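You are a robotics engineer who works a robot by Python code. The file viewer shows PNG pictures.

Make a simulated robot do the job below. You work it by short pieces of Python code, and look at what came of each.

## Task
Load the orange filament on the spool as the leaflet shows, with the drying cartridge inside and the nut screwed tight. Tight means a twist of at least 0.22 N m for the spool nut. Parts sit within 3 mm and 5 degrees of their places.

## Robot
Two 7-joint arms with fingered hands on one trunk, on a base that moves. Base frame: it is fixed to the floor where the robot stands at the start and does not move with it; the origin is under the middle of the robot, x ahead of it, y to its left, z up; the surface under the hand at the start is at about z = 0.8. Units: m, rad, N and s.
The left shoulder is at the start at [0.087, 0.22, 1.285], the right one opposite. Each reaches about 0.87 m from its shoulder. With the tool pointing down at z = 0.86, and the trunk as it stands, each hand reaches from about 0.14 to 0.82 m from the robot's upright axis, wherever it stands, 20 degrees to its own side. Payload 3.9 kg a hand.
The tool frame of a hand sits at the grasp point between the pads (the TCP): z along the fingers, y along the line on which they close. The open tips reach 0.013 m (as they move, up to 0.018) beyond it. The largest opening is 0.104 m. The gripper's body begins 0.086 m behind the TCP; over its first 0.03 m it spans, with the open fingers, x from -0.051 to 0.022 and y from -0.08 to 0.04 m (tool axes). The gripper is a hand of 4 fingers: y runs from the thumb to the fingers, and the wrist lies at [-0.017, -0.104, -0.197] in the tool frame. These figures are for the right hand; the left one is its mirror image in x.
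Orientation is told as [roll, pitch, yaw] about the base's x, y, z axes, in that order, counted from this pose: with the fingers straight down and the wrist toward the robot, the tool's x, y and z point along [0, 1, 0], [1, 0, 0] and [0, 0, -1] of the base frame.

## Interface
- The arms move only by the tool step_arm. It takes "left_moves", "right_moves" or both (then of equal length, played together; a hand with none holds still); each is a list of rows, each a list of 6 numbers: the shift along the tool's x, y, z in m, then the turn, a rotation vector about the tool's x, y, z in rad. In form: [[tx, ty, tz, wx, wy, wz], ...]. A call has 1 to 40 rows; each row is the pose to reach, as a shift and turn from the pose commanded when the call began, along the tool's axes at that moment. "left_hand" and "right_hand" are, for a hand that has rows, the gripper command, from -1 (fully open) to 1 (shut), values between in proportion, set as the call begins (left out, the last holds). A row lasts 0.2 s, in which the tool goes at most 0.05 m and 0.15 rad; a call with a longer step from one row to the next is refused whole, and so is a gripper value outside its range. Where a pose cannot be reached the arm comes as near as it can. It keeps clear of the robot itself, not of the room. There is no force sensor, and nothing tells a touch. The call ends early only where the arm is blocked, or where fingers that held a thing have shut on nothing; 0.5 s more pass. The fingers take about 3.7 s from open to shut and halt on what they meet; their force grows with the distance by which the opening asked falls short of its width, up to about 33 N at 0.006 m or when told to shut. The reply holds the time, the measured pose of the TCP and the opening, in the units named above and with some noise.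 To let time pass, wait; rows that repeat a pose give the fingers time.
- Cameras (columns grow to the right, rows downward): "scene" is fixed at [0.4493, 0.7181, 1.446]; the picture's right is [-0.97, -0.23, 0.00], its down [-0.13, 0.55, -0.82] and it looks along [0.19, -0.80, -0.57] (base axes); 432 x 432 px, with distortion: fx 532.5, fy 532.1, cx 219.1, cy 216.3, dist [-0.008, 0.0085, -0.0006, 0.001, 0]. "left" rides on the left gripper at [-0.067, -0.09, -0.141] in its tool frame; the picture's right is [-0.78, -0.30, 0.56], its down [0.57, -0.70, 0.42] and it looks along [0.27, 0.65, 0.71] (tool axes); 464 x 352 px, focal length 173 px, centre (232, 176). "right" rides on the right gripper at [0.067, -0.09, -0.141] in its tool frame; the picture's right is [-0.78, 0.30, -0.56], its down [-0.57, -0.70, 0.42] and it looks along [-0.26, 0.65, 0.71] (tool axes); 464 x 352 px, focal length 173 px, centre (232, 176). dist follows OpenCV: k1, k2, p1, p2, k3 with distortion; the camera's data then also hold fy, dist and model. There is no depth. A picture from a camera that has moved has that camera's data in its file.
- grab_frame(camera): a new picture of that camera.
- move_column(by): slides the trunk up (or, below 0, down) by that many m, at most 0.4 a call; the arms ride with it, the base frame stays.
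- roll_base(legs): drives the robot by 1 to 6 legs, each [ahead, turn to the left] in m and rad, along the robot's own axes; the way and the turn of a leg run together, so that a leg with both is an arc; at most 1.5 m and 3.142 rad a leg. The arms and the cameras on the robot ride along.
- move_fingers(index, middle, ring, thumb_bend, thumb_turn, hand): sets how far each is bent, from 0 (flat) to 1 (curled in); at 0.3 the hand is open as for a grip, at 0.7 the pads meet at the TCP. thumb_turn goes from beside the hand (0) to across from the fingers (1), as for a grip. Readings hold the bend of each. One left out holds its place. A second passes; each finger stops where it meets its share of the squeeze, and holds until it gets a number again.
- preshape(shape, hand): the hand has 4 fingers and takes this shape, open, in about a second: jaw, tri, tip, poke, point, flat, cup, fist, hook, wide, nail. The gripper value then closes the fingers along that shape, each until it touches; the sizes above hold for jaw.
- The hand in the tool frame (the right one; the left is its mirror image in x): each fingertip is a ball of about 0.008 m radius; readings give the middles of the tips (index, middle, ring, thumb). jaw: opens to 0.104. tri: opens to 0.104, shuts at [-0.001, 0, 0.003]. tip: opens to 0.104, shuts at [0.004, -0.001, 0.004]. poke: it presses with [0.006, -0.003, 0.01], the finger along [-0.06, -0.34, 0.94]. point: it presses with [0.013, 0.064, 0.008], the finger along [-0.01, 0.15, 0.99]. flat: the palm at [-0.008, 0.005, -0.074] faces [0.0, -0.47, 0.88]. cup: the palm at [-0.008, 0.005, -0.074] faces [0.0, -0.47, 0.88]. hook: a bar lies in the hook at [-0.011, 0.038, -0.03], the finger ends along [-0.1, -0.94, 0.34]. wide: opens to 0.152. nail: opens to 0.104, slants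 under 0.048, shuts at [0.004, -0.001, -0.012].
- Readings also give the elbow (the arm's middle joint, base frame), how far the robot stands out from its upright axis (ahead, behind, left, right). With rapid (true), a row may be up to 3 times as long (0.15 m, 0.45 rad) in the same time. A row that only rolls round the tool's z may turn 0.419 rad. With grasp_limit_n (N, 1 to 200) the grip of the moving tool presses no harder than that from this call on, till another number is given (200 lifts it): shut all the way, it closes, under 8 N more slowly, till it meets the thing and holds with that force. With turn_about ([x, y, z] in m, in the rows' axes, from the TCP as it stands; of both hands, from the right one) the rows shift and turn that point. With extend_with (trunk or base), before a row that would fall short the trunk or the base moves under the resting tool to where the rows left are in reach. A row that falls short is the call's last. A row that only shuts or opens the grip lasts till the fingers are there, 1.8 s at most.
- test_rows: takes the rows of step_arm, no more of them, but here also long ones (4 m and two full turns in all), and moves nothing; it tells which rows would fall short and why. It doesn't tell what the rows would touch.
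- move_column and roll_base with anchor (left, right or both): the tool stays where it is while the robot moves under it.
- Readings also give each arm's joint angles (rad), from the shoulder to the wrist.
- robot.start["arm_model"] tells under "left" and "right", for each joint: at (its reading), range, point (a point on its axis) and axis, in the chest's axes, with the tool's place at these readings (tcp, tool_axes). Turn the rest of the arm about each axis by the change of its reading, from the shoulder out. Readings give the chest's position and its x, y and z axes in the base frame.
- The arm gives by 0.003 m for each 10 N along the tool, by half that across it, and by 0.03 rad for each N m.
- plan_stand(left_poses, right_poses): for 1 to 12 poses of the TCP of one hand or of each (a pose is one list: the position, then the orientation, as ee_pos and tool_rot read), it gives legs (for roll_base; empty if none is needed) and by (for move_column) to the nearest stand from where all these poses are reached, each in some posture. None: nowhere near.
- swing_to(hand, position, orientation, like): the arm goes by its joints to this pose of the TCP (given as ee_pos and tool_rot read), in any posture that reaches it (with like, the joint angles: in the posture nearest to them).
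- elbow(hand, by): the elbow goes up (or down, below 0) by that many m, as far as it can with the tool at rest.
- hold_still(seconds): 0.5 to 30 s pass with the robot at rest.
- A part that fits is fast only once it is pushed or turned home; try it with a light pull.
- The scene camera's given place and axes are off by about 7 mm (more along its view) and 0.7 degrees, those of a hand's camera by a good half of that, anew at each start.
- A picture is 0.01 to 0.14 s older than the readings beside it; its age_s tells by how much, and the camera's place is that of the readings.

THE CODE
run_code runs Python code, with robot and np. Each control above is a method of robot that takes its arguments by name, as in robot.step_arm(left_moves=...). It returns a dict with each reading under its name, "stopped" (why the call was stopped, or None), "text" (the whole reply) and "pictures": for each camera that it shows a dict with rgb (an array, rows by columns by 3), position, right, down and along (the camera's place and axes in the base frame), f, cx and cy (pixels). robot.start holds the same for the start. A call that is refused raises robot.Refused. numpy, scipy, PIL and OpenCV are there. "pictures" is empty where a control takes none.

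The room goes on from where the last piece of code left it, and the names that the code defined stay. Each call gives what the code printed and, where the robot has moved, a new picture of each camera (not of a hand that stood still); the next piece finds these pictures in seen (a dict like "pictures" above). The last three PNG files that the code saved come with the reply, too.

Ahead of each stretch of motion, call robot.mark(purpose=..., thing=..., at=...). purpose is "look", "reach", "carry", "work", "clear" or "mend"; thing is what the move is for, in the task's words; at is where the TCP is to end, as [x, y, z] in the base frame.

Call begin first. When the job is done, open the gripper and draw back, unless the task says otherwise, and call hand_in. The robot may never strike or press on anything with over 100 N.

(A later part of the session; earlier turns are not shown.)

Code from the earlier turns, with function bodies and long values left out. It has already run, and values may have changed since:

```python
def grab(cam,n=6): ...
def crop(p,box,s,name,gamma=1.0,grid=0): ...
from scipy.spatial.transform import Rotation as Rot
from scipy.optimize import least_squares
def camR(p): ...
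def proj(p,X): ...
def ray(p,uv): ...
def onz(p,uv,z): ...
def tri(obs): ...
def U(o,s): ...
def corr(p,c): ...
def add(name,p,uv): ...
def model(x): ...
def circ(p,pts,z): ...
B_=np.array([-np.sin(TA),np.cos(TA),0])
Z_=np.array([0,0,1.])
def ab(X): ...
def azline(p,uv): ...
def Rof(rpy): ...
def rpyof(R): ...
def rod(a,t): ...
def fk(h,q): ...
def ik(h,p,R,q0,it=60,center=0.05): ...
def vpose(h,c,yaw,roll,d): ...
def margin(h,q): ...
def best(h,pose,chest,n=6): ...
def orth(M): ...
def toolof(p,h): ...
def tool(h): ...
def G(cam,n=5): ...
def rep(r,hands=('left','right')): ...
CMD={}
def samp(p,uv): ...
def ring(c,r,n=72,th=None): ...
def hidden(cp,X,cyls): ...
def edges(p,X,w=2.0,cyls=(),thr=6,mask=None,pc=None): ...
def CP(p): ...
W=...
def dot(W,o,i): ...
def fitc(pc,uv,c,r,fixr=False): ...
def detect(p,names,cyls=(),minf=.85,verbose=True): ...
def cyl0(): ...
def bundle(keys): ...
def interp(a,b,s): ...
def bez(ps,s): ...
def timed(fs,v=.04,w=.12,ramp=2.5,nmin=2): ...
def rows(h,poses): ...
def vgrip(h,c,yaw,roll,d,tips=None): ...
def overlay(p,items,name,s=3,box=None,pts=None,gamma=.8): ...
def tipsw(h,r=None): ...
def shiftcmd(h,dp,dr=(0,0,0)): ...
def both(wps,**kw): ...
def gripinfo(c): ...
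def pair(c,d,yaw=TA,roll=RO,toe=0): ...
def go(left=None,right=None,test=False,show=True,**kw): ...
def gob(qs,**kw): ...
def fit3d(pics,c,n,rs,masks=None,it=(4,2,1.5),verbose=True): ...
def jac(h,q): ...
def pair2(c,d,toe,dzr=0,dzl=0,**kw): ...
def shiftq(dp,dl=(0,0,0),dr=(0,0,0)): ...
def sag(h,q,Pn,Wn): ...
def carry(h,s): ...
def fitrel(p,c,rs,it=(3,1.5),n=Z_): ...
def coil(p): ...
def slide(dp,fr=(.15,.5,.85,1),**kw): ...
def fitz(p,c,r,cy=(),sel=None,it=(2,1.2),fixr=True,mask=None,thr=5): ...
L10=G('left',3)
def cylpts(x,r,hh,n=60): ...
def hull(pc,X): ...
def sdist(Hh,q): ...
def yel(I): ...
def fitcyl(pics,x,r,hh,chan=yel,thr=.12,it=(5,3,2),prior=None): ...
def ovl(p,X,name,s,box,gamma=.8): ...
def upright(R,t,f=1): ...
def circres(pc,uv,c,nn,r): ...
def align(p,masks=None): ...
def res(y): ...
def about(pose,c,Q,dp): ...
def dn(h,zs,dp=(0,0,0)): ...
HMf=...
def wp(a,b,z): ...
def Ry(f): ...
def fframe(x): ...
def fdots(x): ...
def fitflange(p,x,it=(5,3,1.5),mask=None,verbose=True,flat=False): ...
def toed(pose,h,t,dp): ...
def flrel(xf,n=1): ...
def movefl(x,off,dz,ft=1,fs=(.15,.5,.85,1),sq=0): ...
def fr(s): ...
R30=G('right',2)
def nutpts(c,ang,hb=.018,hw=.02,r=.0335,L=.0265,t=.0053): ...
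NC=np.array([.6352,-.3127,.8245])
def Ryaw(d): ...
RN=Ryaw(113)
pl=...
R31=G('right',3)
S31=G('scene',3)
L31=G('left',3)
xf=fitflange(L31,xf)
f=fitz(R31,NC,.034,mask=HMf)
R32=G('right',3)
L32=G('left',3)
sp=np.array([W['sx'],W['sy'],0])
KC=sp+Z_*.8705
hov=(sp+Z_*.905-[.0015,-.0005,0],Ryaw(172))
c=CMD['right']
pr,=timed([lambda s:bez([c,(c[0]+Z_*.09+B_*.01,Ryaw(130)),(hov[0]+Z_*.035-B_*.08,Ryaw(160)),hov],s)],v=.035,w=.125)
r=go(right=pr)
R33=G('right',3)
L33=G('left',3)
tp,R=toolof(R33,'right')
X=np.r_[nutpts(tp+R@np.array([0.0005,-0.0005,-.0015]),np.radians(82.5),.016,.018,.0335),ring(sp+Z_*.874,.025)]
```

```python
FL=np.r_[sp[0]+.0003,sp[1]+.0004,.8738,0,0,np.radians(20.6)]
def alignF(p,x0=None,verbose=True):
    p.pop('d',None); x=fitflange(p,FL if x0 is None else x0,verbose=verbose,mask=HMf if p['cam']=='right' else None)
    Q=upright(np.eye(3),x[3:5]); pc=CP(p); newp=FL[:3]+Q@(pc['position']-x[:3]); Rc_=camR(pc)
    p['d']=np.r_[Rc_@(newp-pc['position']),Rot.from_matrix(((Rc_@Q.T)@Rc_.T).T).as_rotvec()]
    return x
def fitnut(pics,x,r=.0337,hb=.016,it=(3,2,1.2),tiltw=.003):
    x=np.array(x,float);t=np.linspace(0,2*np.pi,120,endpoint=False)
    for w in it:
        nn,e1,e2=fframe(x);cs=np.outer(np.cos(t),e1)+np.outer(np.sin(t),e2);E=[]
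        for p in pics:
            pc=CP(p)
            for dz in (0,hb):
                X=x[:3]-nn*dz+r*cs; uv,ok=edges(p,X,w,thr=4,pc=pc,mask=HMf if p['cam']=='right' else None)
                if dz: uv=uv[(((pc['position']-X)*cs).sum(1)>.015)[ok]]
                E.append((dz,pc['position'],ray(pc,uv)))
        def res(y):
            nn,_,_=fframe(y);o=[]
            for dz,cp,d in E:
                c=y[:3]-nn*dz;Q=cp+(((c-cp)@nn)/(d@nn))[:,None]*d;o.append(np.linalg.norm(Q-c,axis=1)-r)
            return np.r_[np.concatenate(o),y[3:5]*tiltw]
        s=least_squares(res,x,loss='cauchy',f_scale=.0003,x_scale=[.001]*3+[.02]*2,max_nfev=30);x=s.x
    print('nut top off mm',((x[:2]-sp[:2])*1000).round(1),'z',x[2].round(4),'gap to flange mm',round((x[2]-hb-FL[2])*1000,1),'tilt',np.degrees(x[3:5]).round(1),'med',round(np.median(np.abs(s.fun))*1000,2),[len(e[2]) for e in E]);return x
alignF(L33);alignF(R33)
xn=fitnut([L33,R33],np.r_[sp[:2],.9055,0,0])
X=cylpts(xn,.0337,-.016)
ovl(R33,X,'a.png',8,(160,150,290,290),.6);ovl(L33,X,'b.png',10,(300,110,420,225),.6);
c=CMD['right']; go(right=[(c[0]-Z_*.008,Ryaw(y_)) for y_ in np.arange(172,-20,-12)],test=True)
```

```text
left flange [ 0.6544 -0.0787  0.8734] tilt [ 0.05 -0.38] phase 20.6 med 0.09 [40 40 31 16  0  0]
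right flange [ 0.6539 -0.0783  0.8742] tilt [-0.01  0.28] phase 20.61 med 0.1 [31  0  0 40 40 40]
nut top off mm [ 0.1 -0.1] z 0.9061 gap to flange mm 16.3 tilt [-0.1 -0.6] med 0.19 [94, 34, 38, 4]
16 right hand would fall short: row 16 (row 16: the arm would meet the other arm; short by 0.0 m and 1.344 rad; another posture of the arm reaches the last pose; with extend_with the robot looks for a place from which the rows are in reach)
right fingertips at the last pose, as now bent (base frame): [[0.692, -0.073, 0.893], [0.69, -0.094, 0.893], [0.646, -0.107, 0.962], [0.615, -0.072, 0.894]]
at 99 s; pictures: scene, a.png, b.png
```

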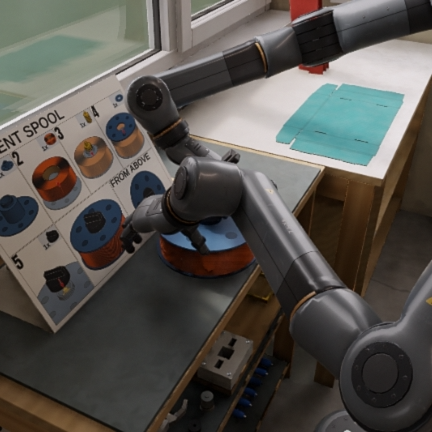

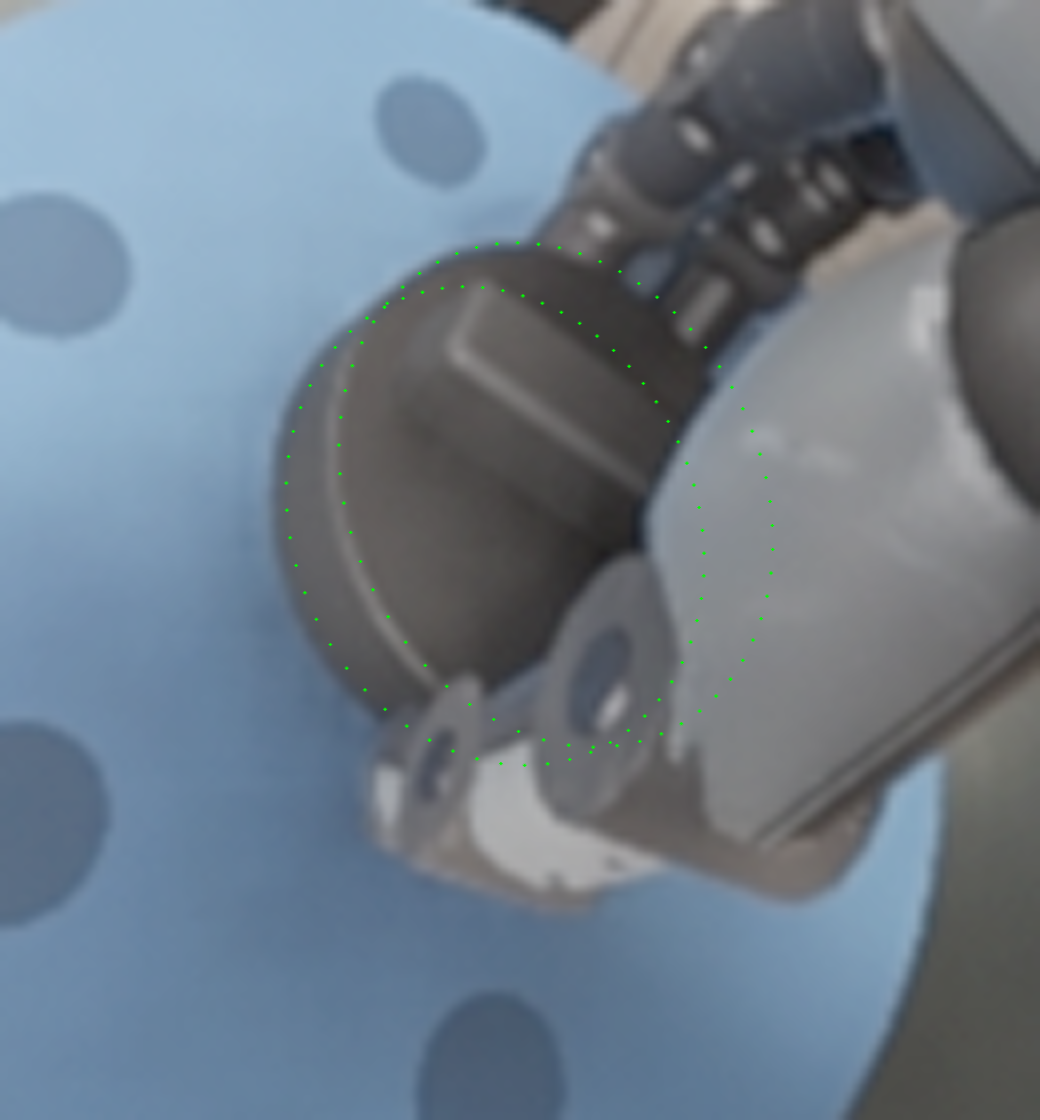

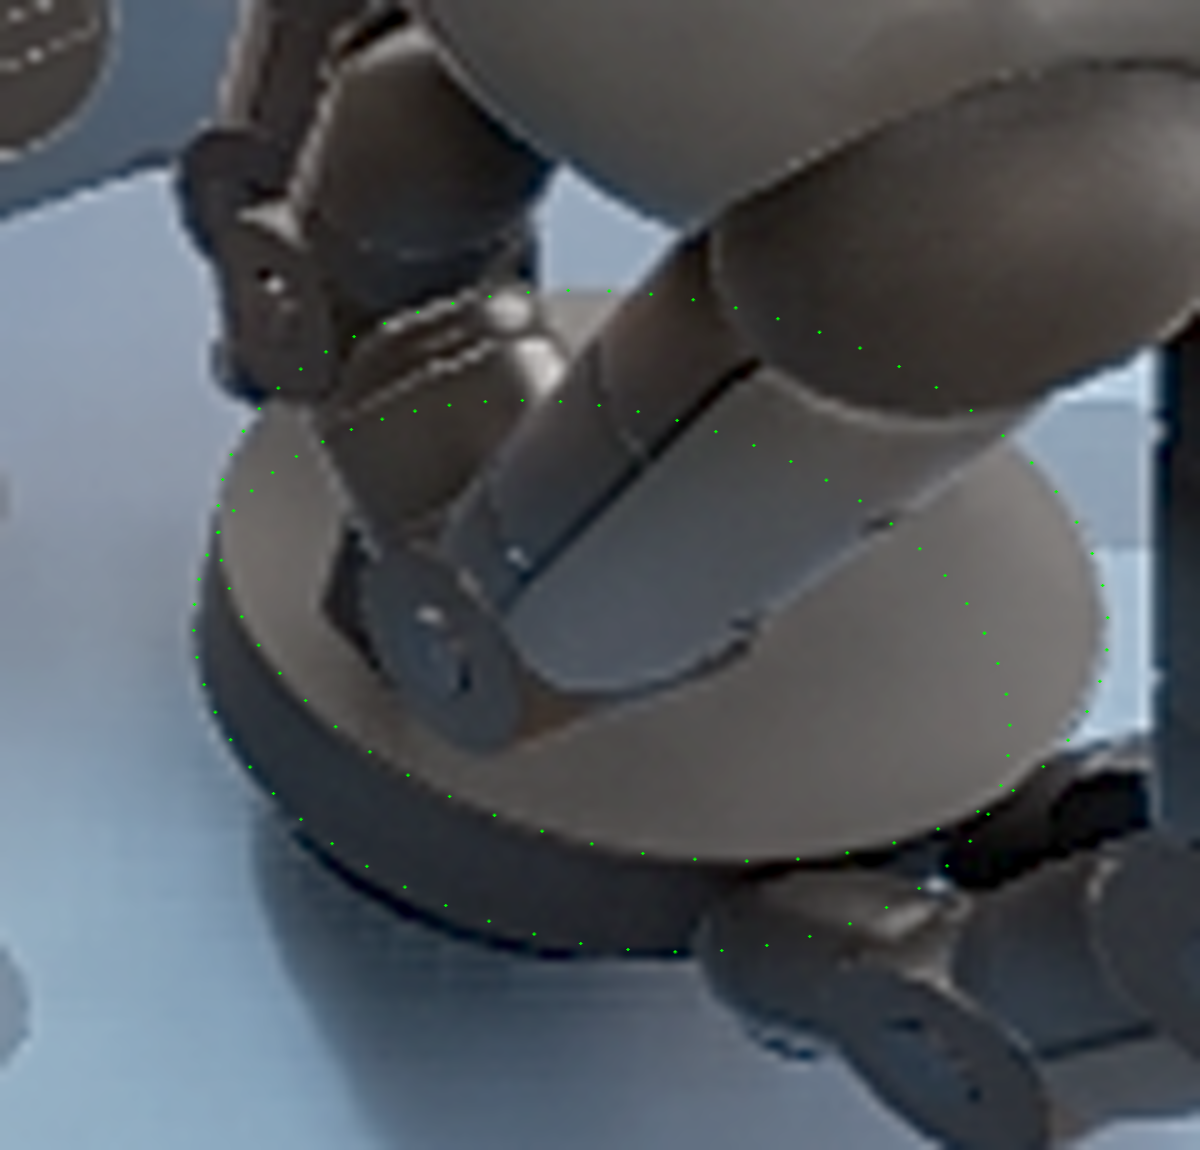

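```python
def nutlook(x0,save=True):
    L=G('left',3);R_=G('right',3);a=alignF(L);b=alignF(R_);FL[5]=(a[5]+b[5])/2
    x=fitnut([L,R_],x0,it=(5,3,2,1.2))
    if save:
        X=cylpts(x,.0337,-.016);ovl(R_,X,'a.png',7,(160,150,290,290),.6);ovl(L,X,'b.png',9,(300,110,420,225),.6)
    return x,L,R_
r=go(right=dn('right',(.002,.004,.006,.008),[0,.0005,0]))
xn,L34,R34=nutlook(xn-[0,0,.007,0,0])
```

```text
t 100.5 stopped None chest [0.1619, 0.0002, 1.2755]
right pos [ 0.6557 -0.078   0.8964] rpy [  0.03   0.08 172.11] w 0.0576 bend [0.47, 0.48, 1.0, 0.48, 1.0]
   err mm [ 3.   0.  -0.6] rot mrad [-0.7 -1.3  1.9] read [0.6536, -0.0764, 0.8976] [0.001, 0.001, 3.003]
   tips [[0.0102, 0.0367, 0.0038], [-0.0115, 0.035, 0.0038], [-0.0305, -0.004, -0.0654], [-0.0009, -0.0388, 0.0025]]
   q [1.009, 0.485, -1.087, 0.949, -1.541, 1.82, 0.749] elbow [0.5011, -0.2897, 1.1581]
left flange [ 0.6545 -0.0787  0.8735] tilt [-0.02 -0.19] phase 20.6 med 0.1 [40 40 36 13  0  0]
right flange [ 0.6549 -0.079   0.8739] tilt [0.08 0.28] phase 20.67 med 0.1 [32  0  0 40 40 40]
nut top off mm [ 0.7 -1.3] z 0.8984 gap to flange mm 8.6 tilt [-0.2 -0.2] med 0.13 [83, 23, 43, 33]
at 101 s; pictures: scene, right, a.png, b.png
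```

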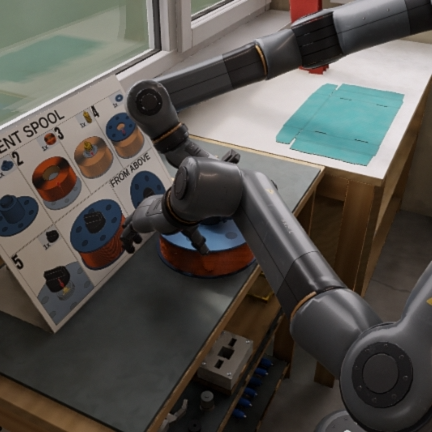

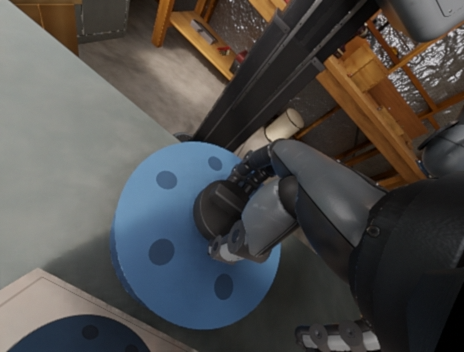

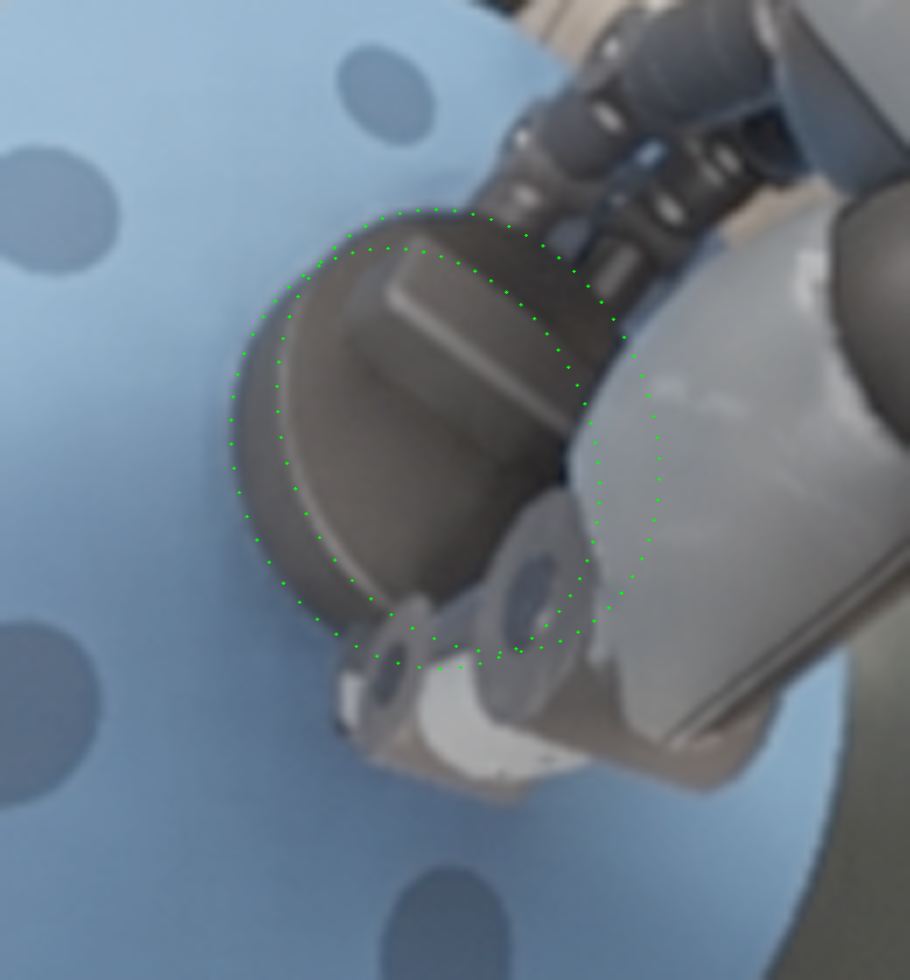

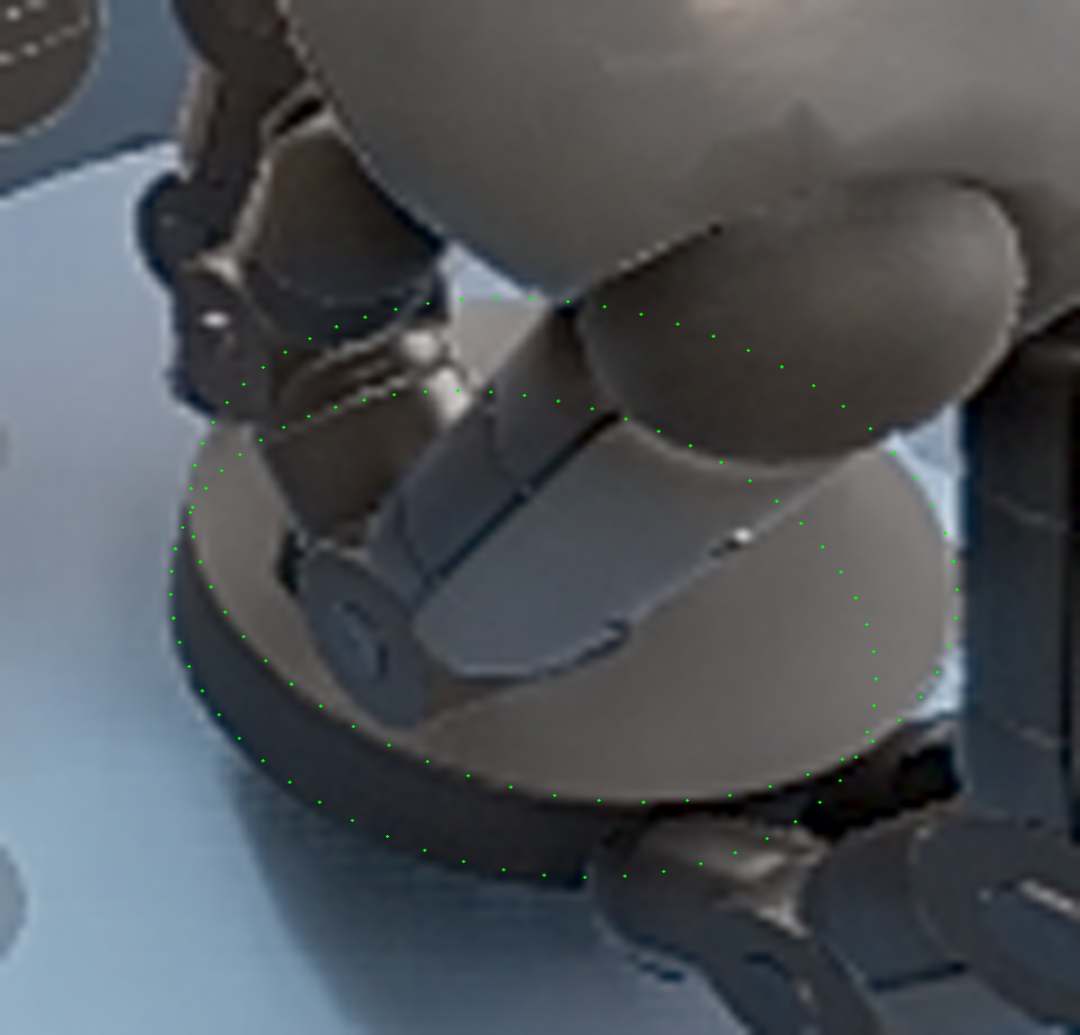

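```python
def stroke(y0,y1,dz,w=.14,p0=None):
    p0=CMD['right'][0] if p0 is None else p0
    pr,=timed([lambda s:(p0-Z_*dz*s,Ryaw(y0+(y1-y0)*s))],w=w,ramp=2); return pr
robot.mark(purpose='work',thing='spool nut',at=[.654,-.079,.889])
a=dn('right',(.0012,.0025),[0,.0006,0])
r=go(right=a+stroke(172,22,.0015,p0=a[-1][0]))
xn,L35,R35=nutlook(xn-[0,0,.002,0,0])
```

```text
t 105.5 stopped None chest [0.163, 0.0005, 1.2753]
right pos [ 0.6541 -0.0773  0.8956] rpy [ 0.43 -0.35 22.62] w 0.0581 bend [0.47, 0.49, 1.0, 0.48, 0.99]
   err mm [1.4 0.1 2.6] rot mrad [ 9.3 -2.8 10.9] read [0.6544, -0.0784, 0.8948] [0.008, -0.006, 0.394]
   tips [[0.0102, 0.0367, 0.0038], [-0.0106, 0.0354, 0.0045], [-0.0305, -0.004, -0.0654], [-0.0002, -0.0403, 0.0024]]
   q [0.003, 0.192, -0.185, 1.974, -2.85, 1.288, 3.014] elbow [0.2641, -0.2741, 0.9901]
left flange [ 0.6532 -0.0743  0.8742] tilt [ 0.01 -0.09] phase 19.09 med 0.1 [35 40 40 40 29 40]
right flange [ 0.6536 -0.0736  0.8744] tilt [ 0.08 -0.25] phase 19.21 med 0.1 [ 0 40 40 40 23  0]
nut top off mm [-0.2 -0.1] z 0.8982 gap to flange mm 8.4 tilt [ 0.4 -1.1] med 0.34 [110, 43, 44, 33]
at 106 s; pictures: scene, right, a.png, b.png
```

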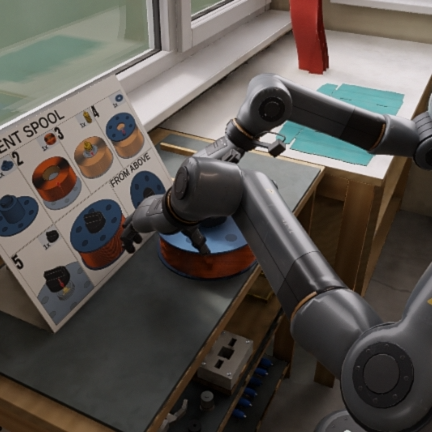

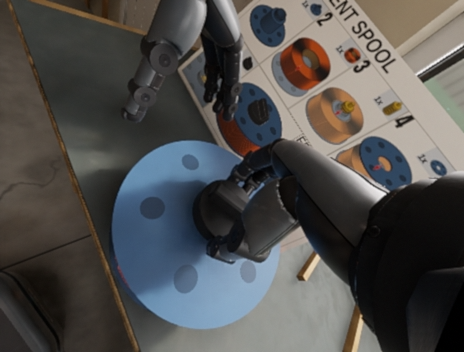

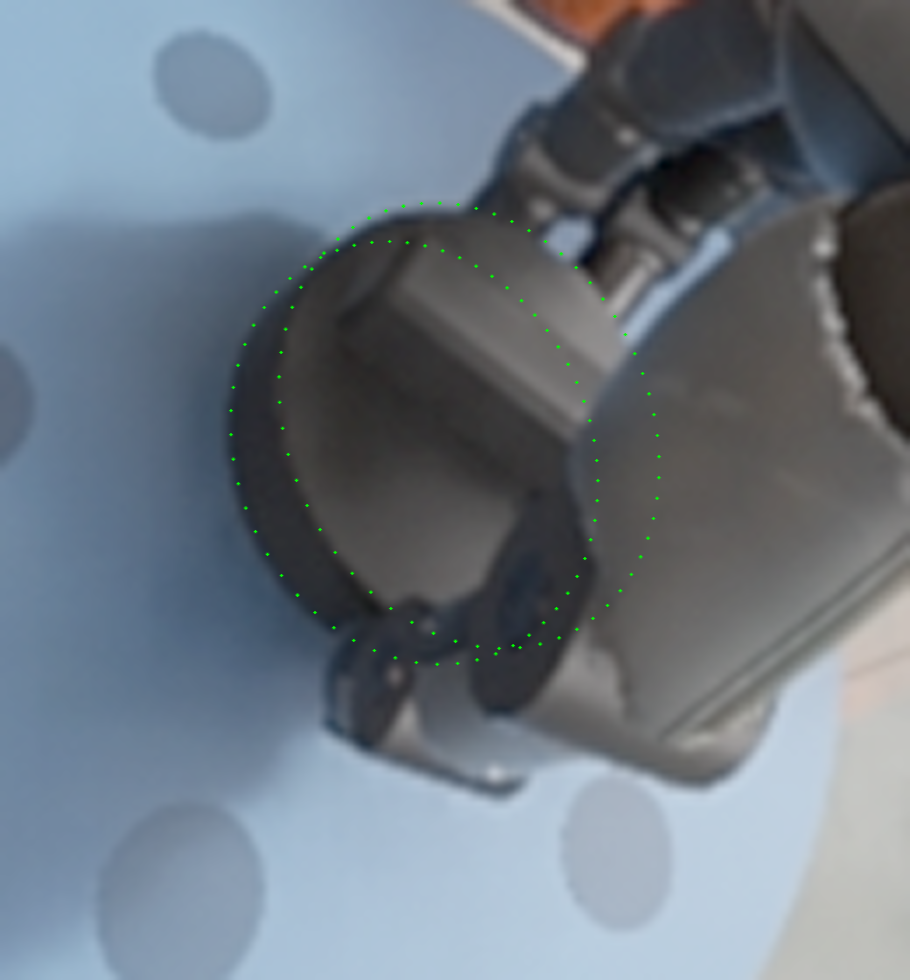

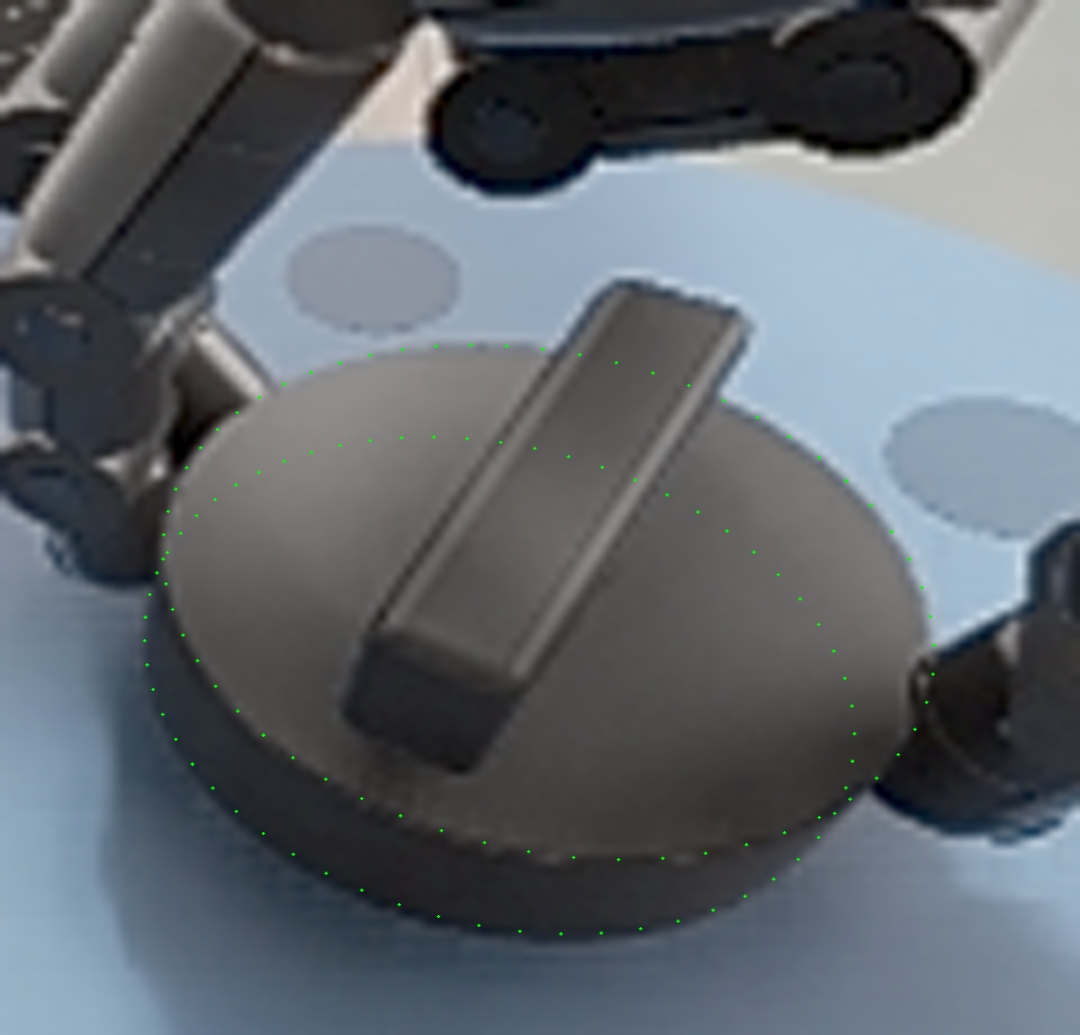

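```python
for p in (L33,L34,L35):
    x0=np.r_[sp[:2],.906 if p is L33 else .898,0,0]
    for rr in (.0335,.034): fitnut([p],x0,r=rr,tiltw=.3)
a=crop(L31,(318,150,395,212),16,'a.png',.45);b=crop(L10,(285,140,365,205),16,'b.png',.45);c=crop(R30,(200,170,255,220),18,'c.png',.6)
```

```text
nut top off mm [-0.2  1.1] z 0.9075 gap to flange mm 17.7 tilt [ 0.  -0.9] med 0.22 [95, 35]
nut top off mm [ 0.5 -0.7] z 0.9054 gap to flange mm 15.6 tilt [ 0.  -0.9] med 0.21 [96, 34]
nut top off mm [-0.5  1.4] z 0.9017 gap to flange mm 11.9 tilt [ 0.  -1.6] med 0.24 [88, 40]
nut top off mm [ 0.3 -0.5] z 0.8993 gap to flange mm 9.5 tilt [ 0.  -1.6] med 0.22 [85, 36]
nut top off mm [-1.   1.6] z 0.8996 gap to flange mm 9.8 tilt [-0. -0.] med 0.18 [92, 45]
nut top off mm [-0.3  0.1] z 0.8975 gap to flange mm 7.7 tilt [-0. -0.] med 0.17 [90, 45]
at 106 s; pictures: a.png, b.png, c.png
```

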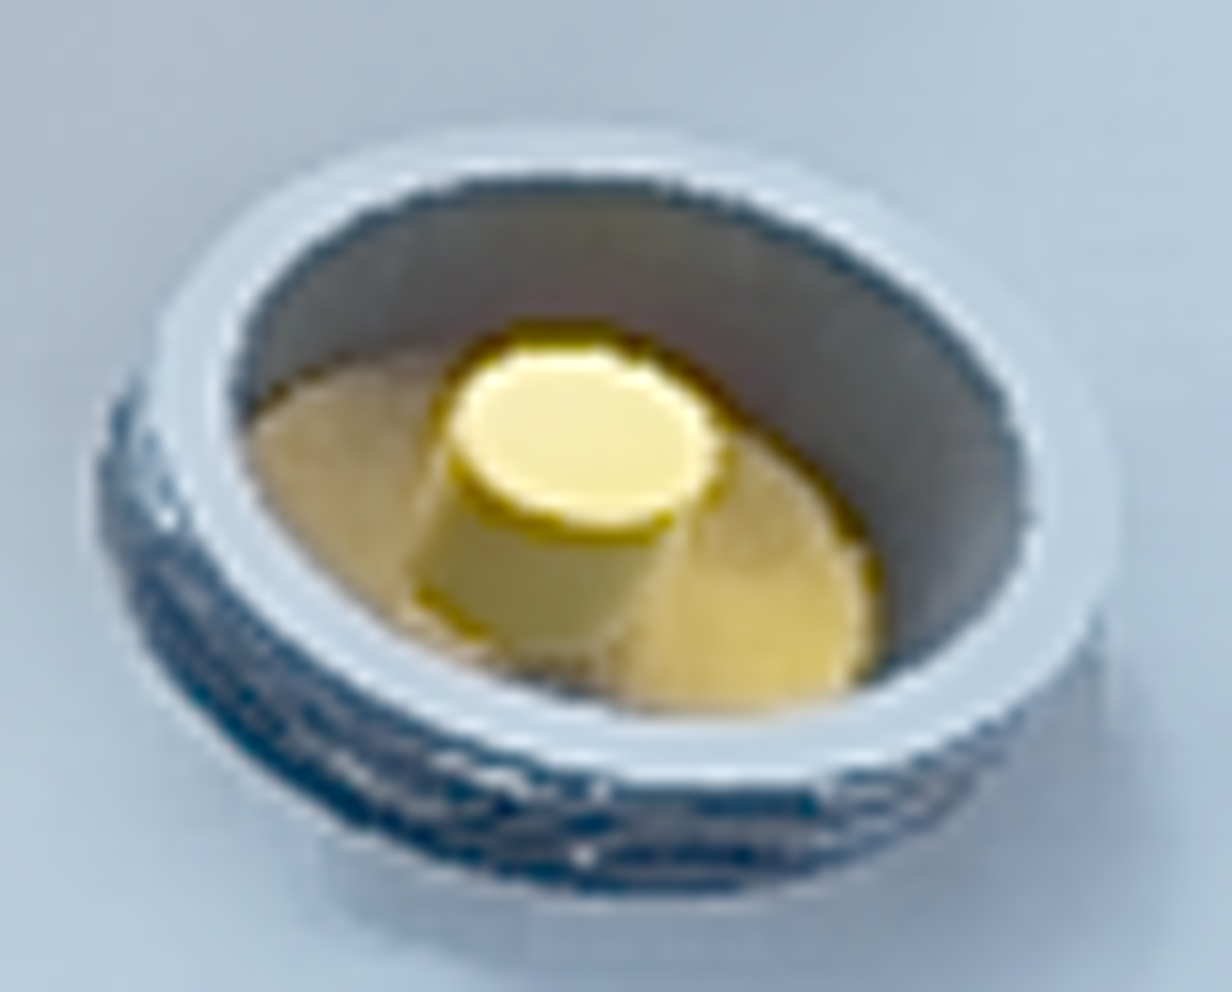

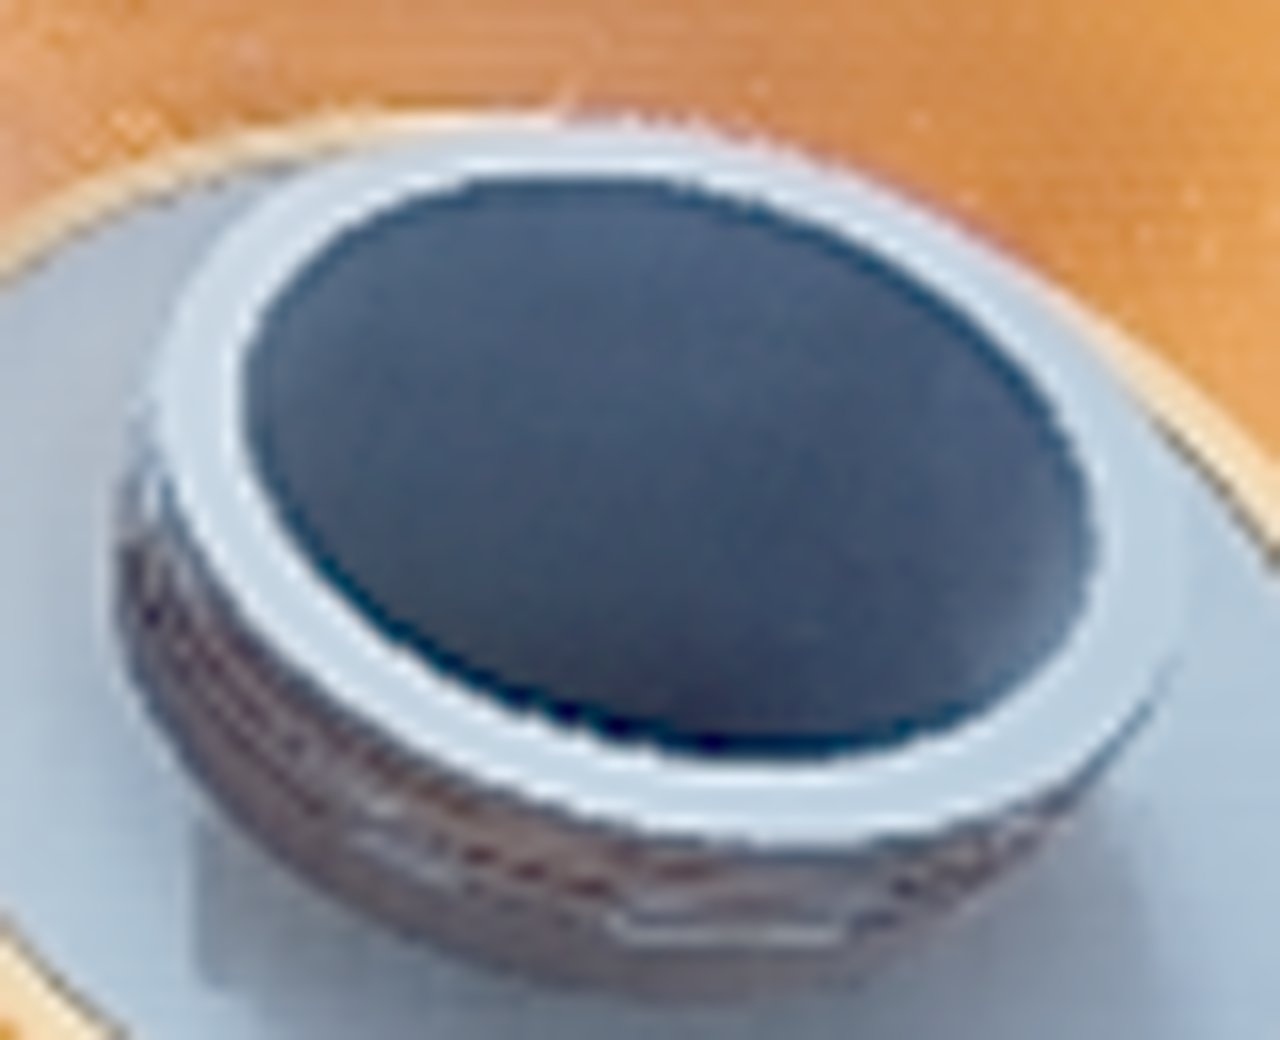

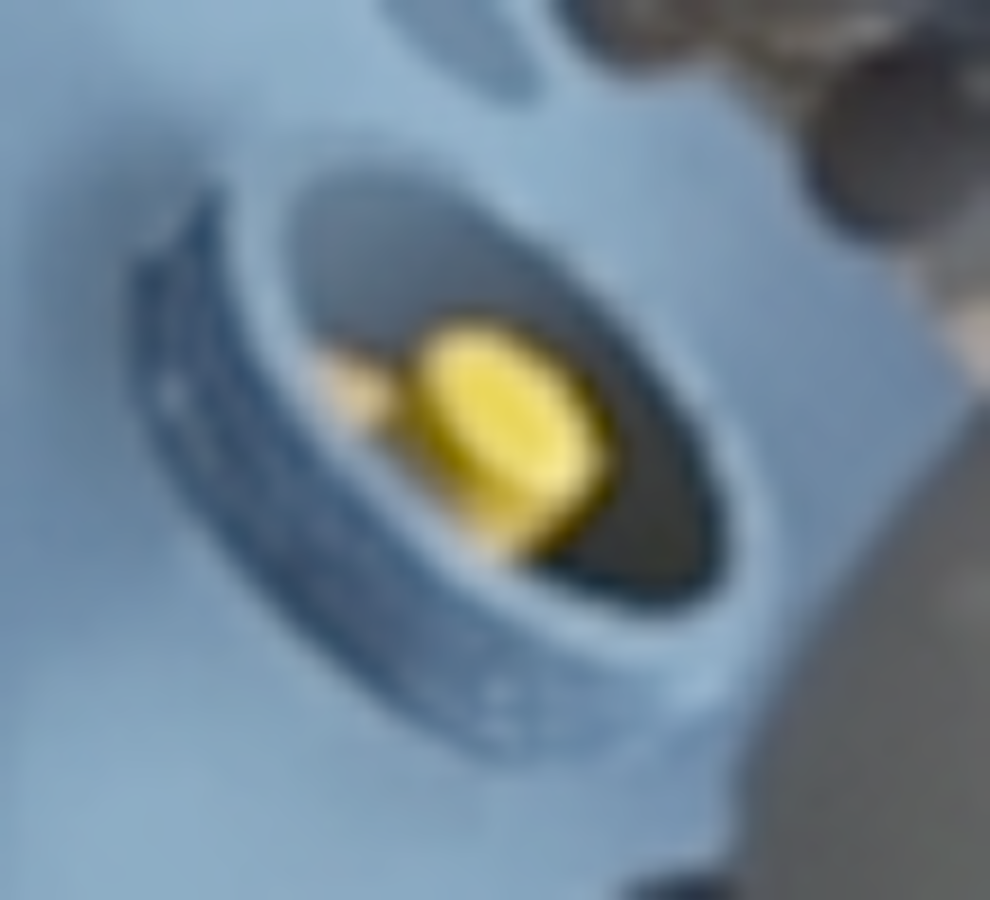

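```python
def setspool(x):
    global sp,KC
    FL[:2]=x[:2]; sp=np.array([x[0],x[1],0]); KC=sp+Z_*.8705
setspool([.6532,-.0744])
pc0=sp+Z_*.8965-[.0015,0,0]
ys=np.r_[np.linspace(22,220,13),np.linspace(220,40,19)[1:]]
go(right=[(pc0,Ryaw(y_)) for y_ in ys],test=True)
```

```text
31 right hand would fall short: row 12, 13, 14, 15 (row 12: joint 5, 7 at its end (1 is at the shoulder); short by 0.001 m and 3.142 rad; another posture of the arm reaches the last pose; with extend_with the robot looks for a place from which the rows are in reach)
right fingertips at the last pose, as now bent (base frame): [[0.675, -0.042, 0.892], [0.687, -0.06, 0.892], [0.669, -0.099, 0.961], [0.623, -0.1, 0.893]]
at 106 s; pictures: scene
```

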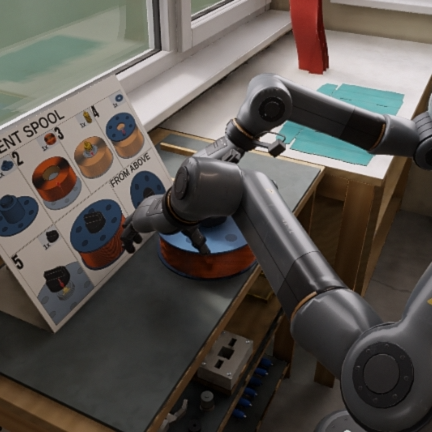

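```python
def rows(h,poses):
    p0,R0_=CMD[h]; out=[]; prev=np.zeros(3)
    for p,R in poses:
        rv=Rot.from_matrix(R0_.T@R).as_rotvec(); a=np.linalg.norm(rv)
        if a>1:
            alt=rv*(a-2*np.pi)/a
            if np.linalg.norm(alt-prev)<np.linalg.norm(rv-prev): rv=alt
        prev=rv; out.append([round(float(v),6) for v in np.r_[R0_.T@(p-p0),rv]])
    return out
go(right=[(pc0,Ryaw(y_)) for y_ in ys],test=True)
```

```text
31 every row is in reach
right fingertips at the last pose, as now bent (base frame): [[0.675, -0.042, 0.892], [0.687, -0.06, 0.892], [0.669, -0.099, 0.961], [0.623, -0.1, 0.893]]
at 106 s; pictures: scene
```

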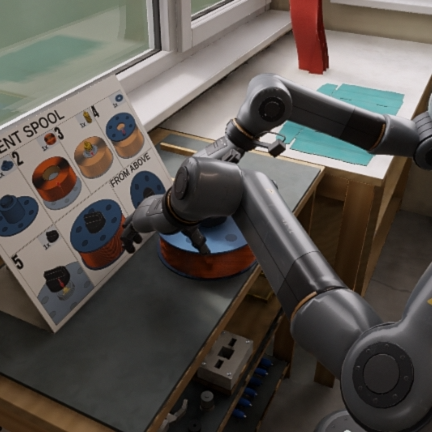

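```python
def rewind(y0,y1,pc0,w=.26):
    go(right=dn('right',(0,)),right_hand=-.6,show=False)
    pr,=timed([lambda s:(pc0,Ryaw(y0+(y1-y0)*s))],w=w,ramp=2.2)
    return go(right=pr)
r=rewind(22,215,pc0)
xn,L36,R36=nutlook(np.r_[sp[:2],.8975,0,0]); fitnut([L36],xn,r=.034,tiltw=.3)
```

```text
t 111.7 stopped None chest [0.1625, 0.0008, 1.2761]
right pos [ 0.6531 -0.0739  0.8964] rpy [   0.05    0.01 -144.97] w 0.0826 bend [0.38, 0.38, 0.95, 0.39, 0.98]
   err mm [ 1.4  0.5 -0.1] rot mrad [-0.6 -0.7  0.6] read [0.653, -0.0735, 0.8976] [0.002, 0.0, -2.533]
   tips [[0.0107, 0.0483, 0.004], [-0.0112, 0.0494, 0.0036], [-0.0295, -0.0064, -0.0541], [0.0009, -0.0501, 0.0029]]
   q [1.253, 0.426, -1.484, 0.977, -1.532, 1.848, 0.187] elbow [0.5276, -0.2518, 1.2068]
left flange [ 0.6531 -0.0747  0.8734] tilt [ 0.02 -0.11] phase 19.12 med 0.11 [25 40 37 38 25 40]
right flange [ 0.6513 -0.0734  0.8739] tilt [-0.18  0.12] phase 19.21 med 0.1 [40 32  0  0 40 40]
nut top off mm [ 0.1 -0.5] z 0.897 gap to flange mm 7.2 tilt [0.5 1.2] med 0.21 [91, 41, 38, 33]
nut top off mm [-1.3  0.3] z 0.8991 gap to flange mm 9.3 tilt [-0. -2.] med 0.26 [89, 46]
at 112 s; pictures: scene, right, a.png, b.png
```

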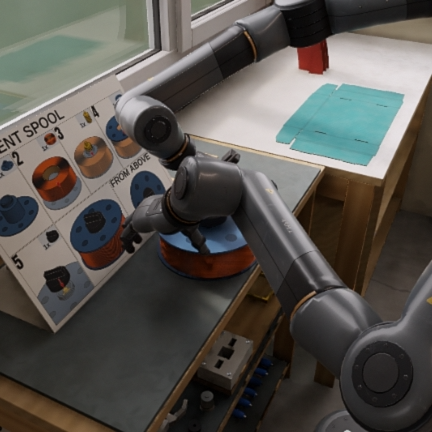

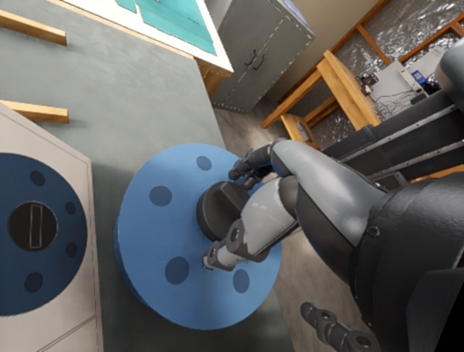

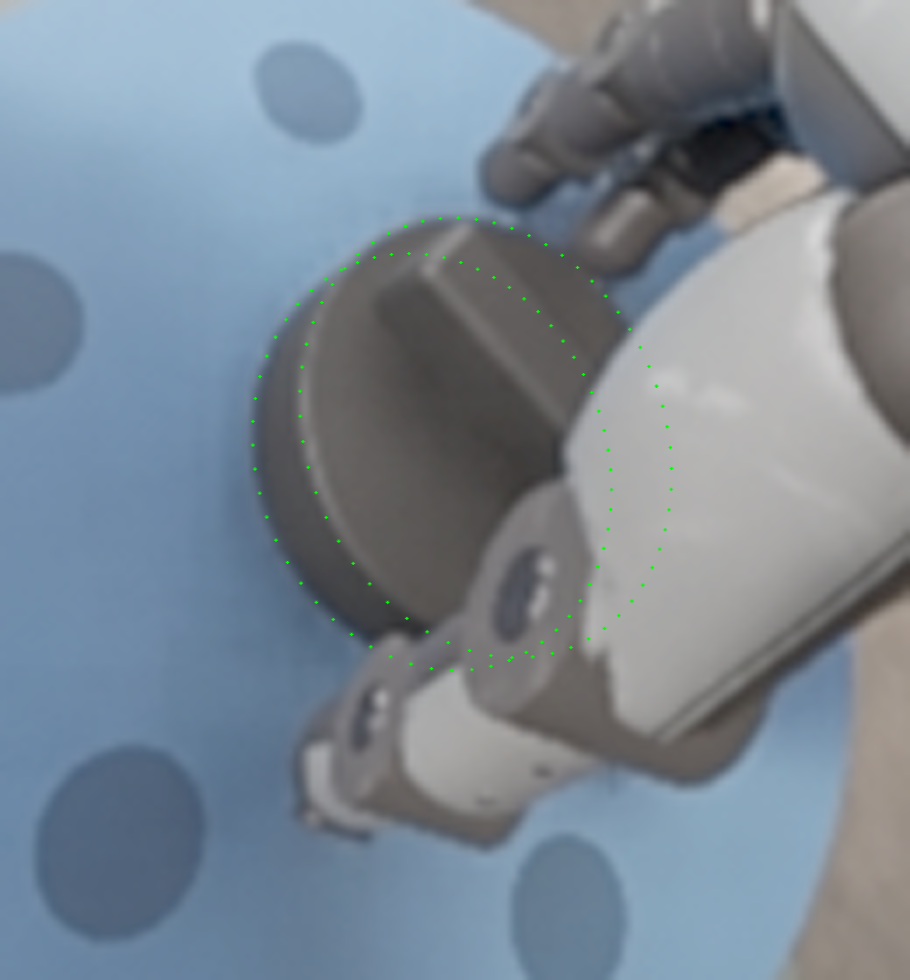

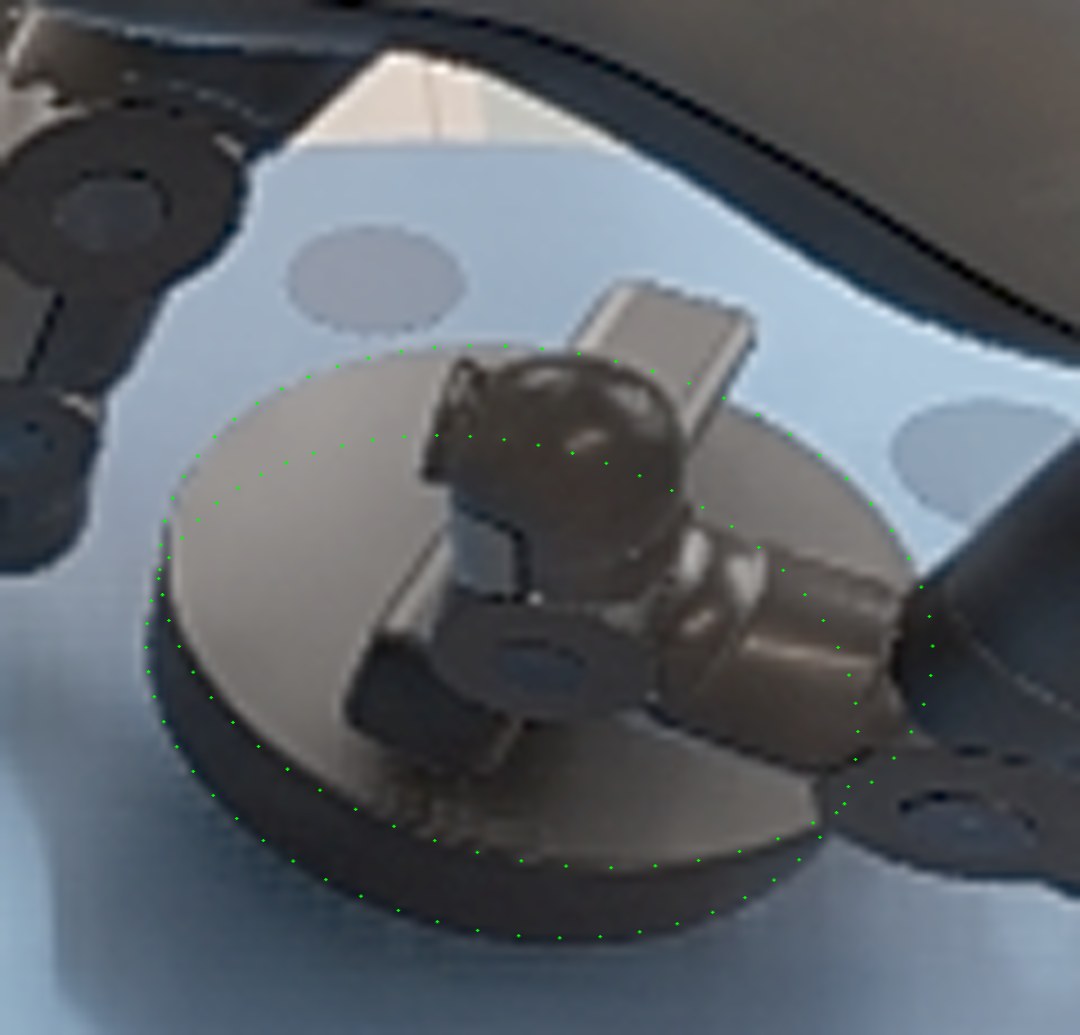

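```python
def fitnut0(pics,z,r=.034,hb=.016,it=(4,2,1.2)):
    x=np.r_[sp[:2],z];cs=ring([0,0,0],1,120)
    for w in it:
        E=[]
        for p in pics:
            pc=CP(p)
            for dz in (0,hb):
                X=x-Z_*dz+r*cs; uv,ok=edges(p,X,w,thr=4,pc=pc,mask=HMf if p['cam']=='right' else None)
                if dz: uv=uv[(((pc['position']-X)*cs).sum(1)>.015)[ok]]
                if len(uv): E.append((dz,pc['position'],ray(pc,uv)))
        def res(y): return np.concatenate([np.linalg.norm(cp+((y[2]-dz-cp[2])/d[:,2])[:,None]*d-(y-Z_*dz),axis=1)-r for dz,cp,d in E])
        s=least_squares(res,x,loss='cauchy',f_scale=.0004,x_scale=.001);x=s.x
    print('nut',[p['cam'] for p in pics],'off',((x[:2]-sp[:2])*1000).round(1),'gap',round((x[2]-hb-FL[2])*1000,1),'med',round(np.median(np.abs(s.fun))*1000,2));return x
def nutlook(z):
    L=G('left',3);R_=G('right',3)
    a=fitflange(L,FL,verbose=False);b=fitflange(R_,FL,mask=HMf,verbose=False);FL[5]=(a[5]+b[5])/2;setspool((2*a[:2]+b[:2])/3)
    alignF(L);alignF(R_);fitnut0([L],z);x=fitnut0([L,R_],z)
    X=cylpts(np.r_[x,0,0],.034,-.016);ovl(R_,X,'a.png',6,(160,150,290,290),.6);ovl(L,X,'b.png',8,(295,110,415,225),.6)
    return x,L,R_
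for pp in ([L34,R34],[L35,R35],[L36,R36]): pass
fitnut0([L36,R36],.897)
go(right=dn('right',(0,)),right_hand=1,grasp_limit_n=14,show=False)
r=go(right=stroke(215,35,.0025,w=.135))
xn,L37,R37=nutlook(.896)
```

```text
nut ['left', 'right'] off [-0.3 -0.7] gap 7.2 med 0.22
t 119.1 stopped None chest [0.1621, 0.0015, 1.2765]
right pos [ 0.6532 -0.0735  0.8956] rpy [-0.27 -0.18 34.99] w 0.0588 bend [0.47, 0.47, 1.0, 0.49, 0.99]
   err mm [1.5 0.9 1.6] rot mrad [-2.1 -5.3 -0.2] read [0.6528, -0.0732, 0.8946] [-0.003, -0.005, 0.613]
   tips [[0.0099, 0.0382, 0.004], [-0.0109, 0.0378, 0.0044], [-0.03, -0.0048, -0.0637], [0.0005, -0.0389, 0.0027]]
   q [0.141, 0.478, -0.33, 1.897, -2.548, 1.187, 3.014] elbow [0.3035, -0.3472, 1.0215]
left flange [ 0.6539 -0.0733  0.8758] tilt [-0.01 -0.08] phase 17.26 med 0.1 [29 40 40 40 24 22]
right flange [ 0.6551 -0.0725  0.8751] tilt [ 0.2  -0.13] phase 17.32 med 0.09 [ 0 40 40 40 31  0]
nut ['left'] off [-0.4 -0.4] gap 6.2 med 0.23
nut ['left', 'right'] off [-0.3 -0.9] gap 5.7 med 0.22
at 119 s; pictures: scene, right, a.png, b.png
```

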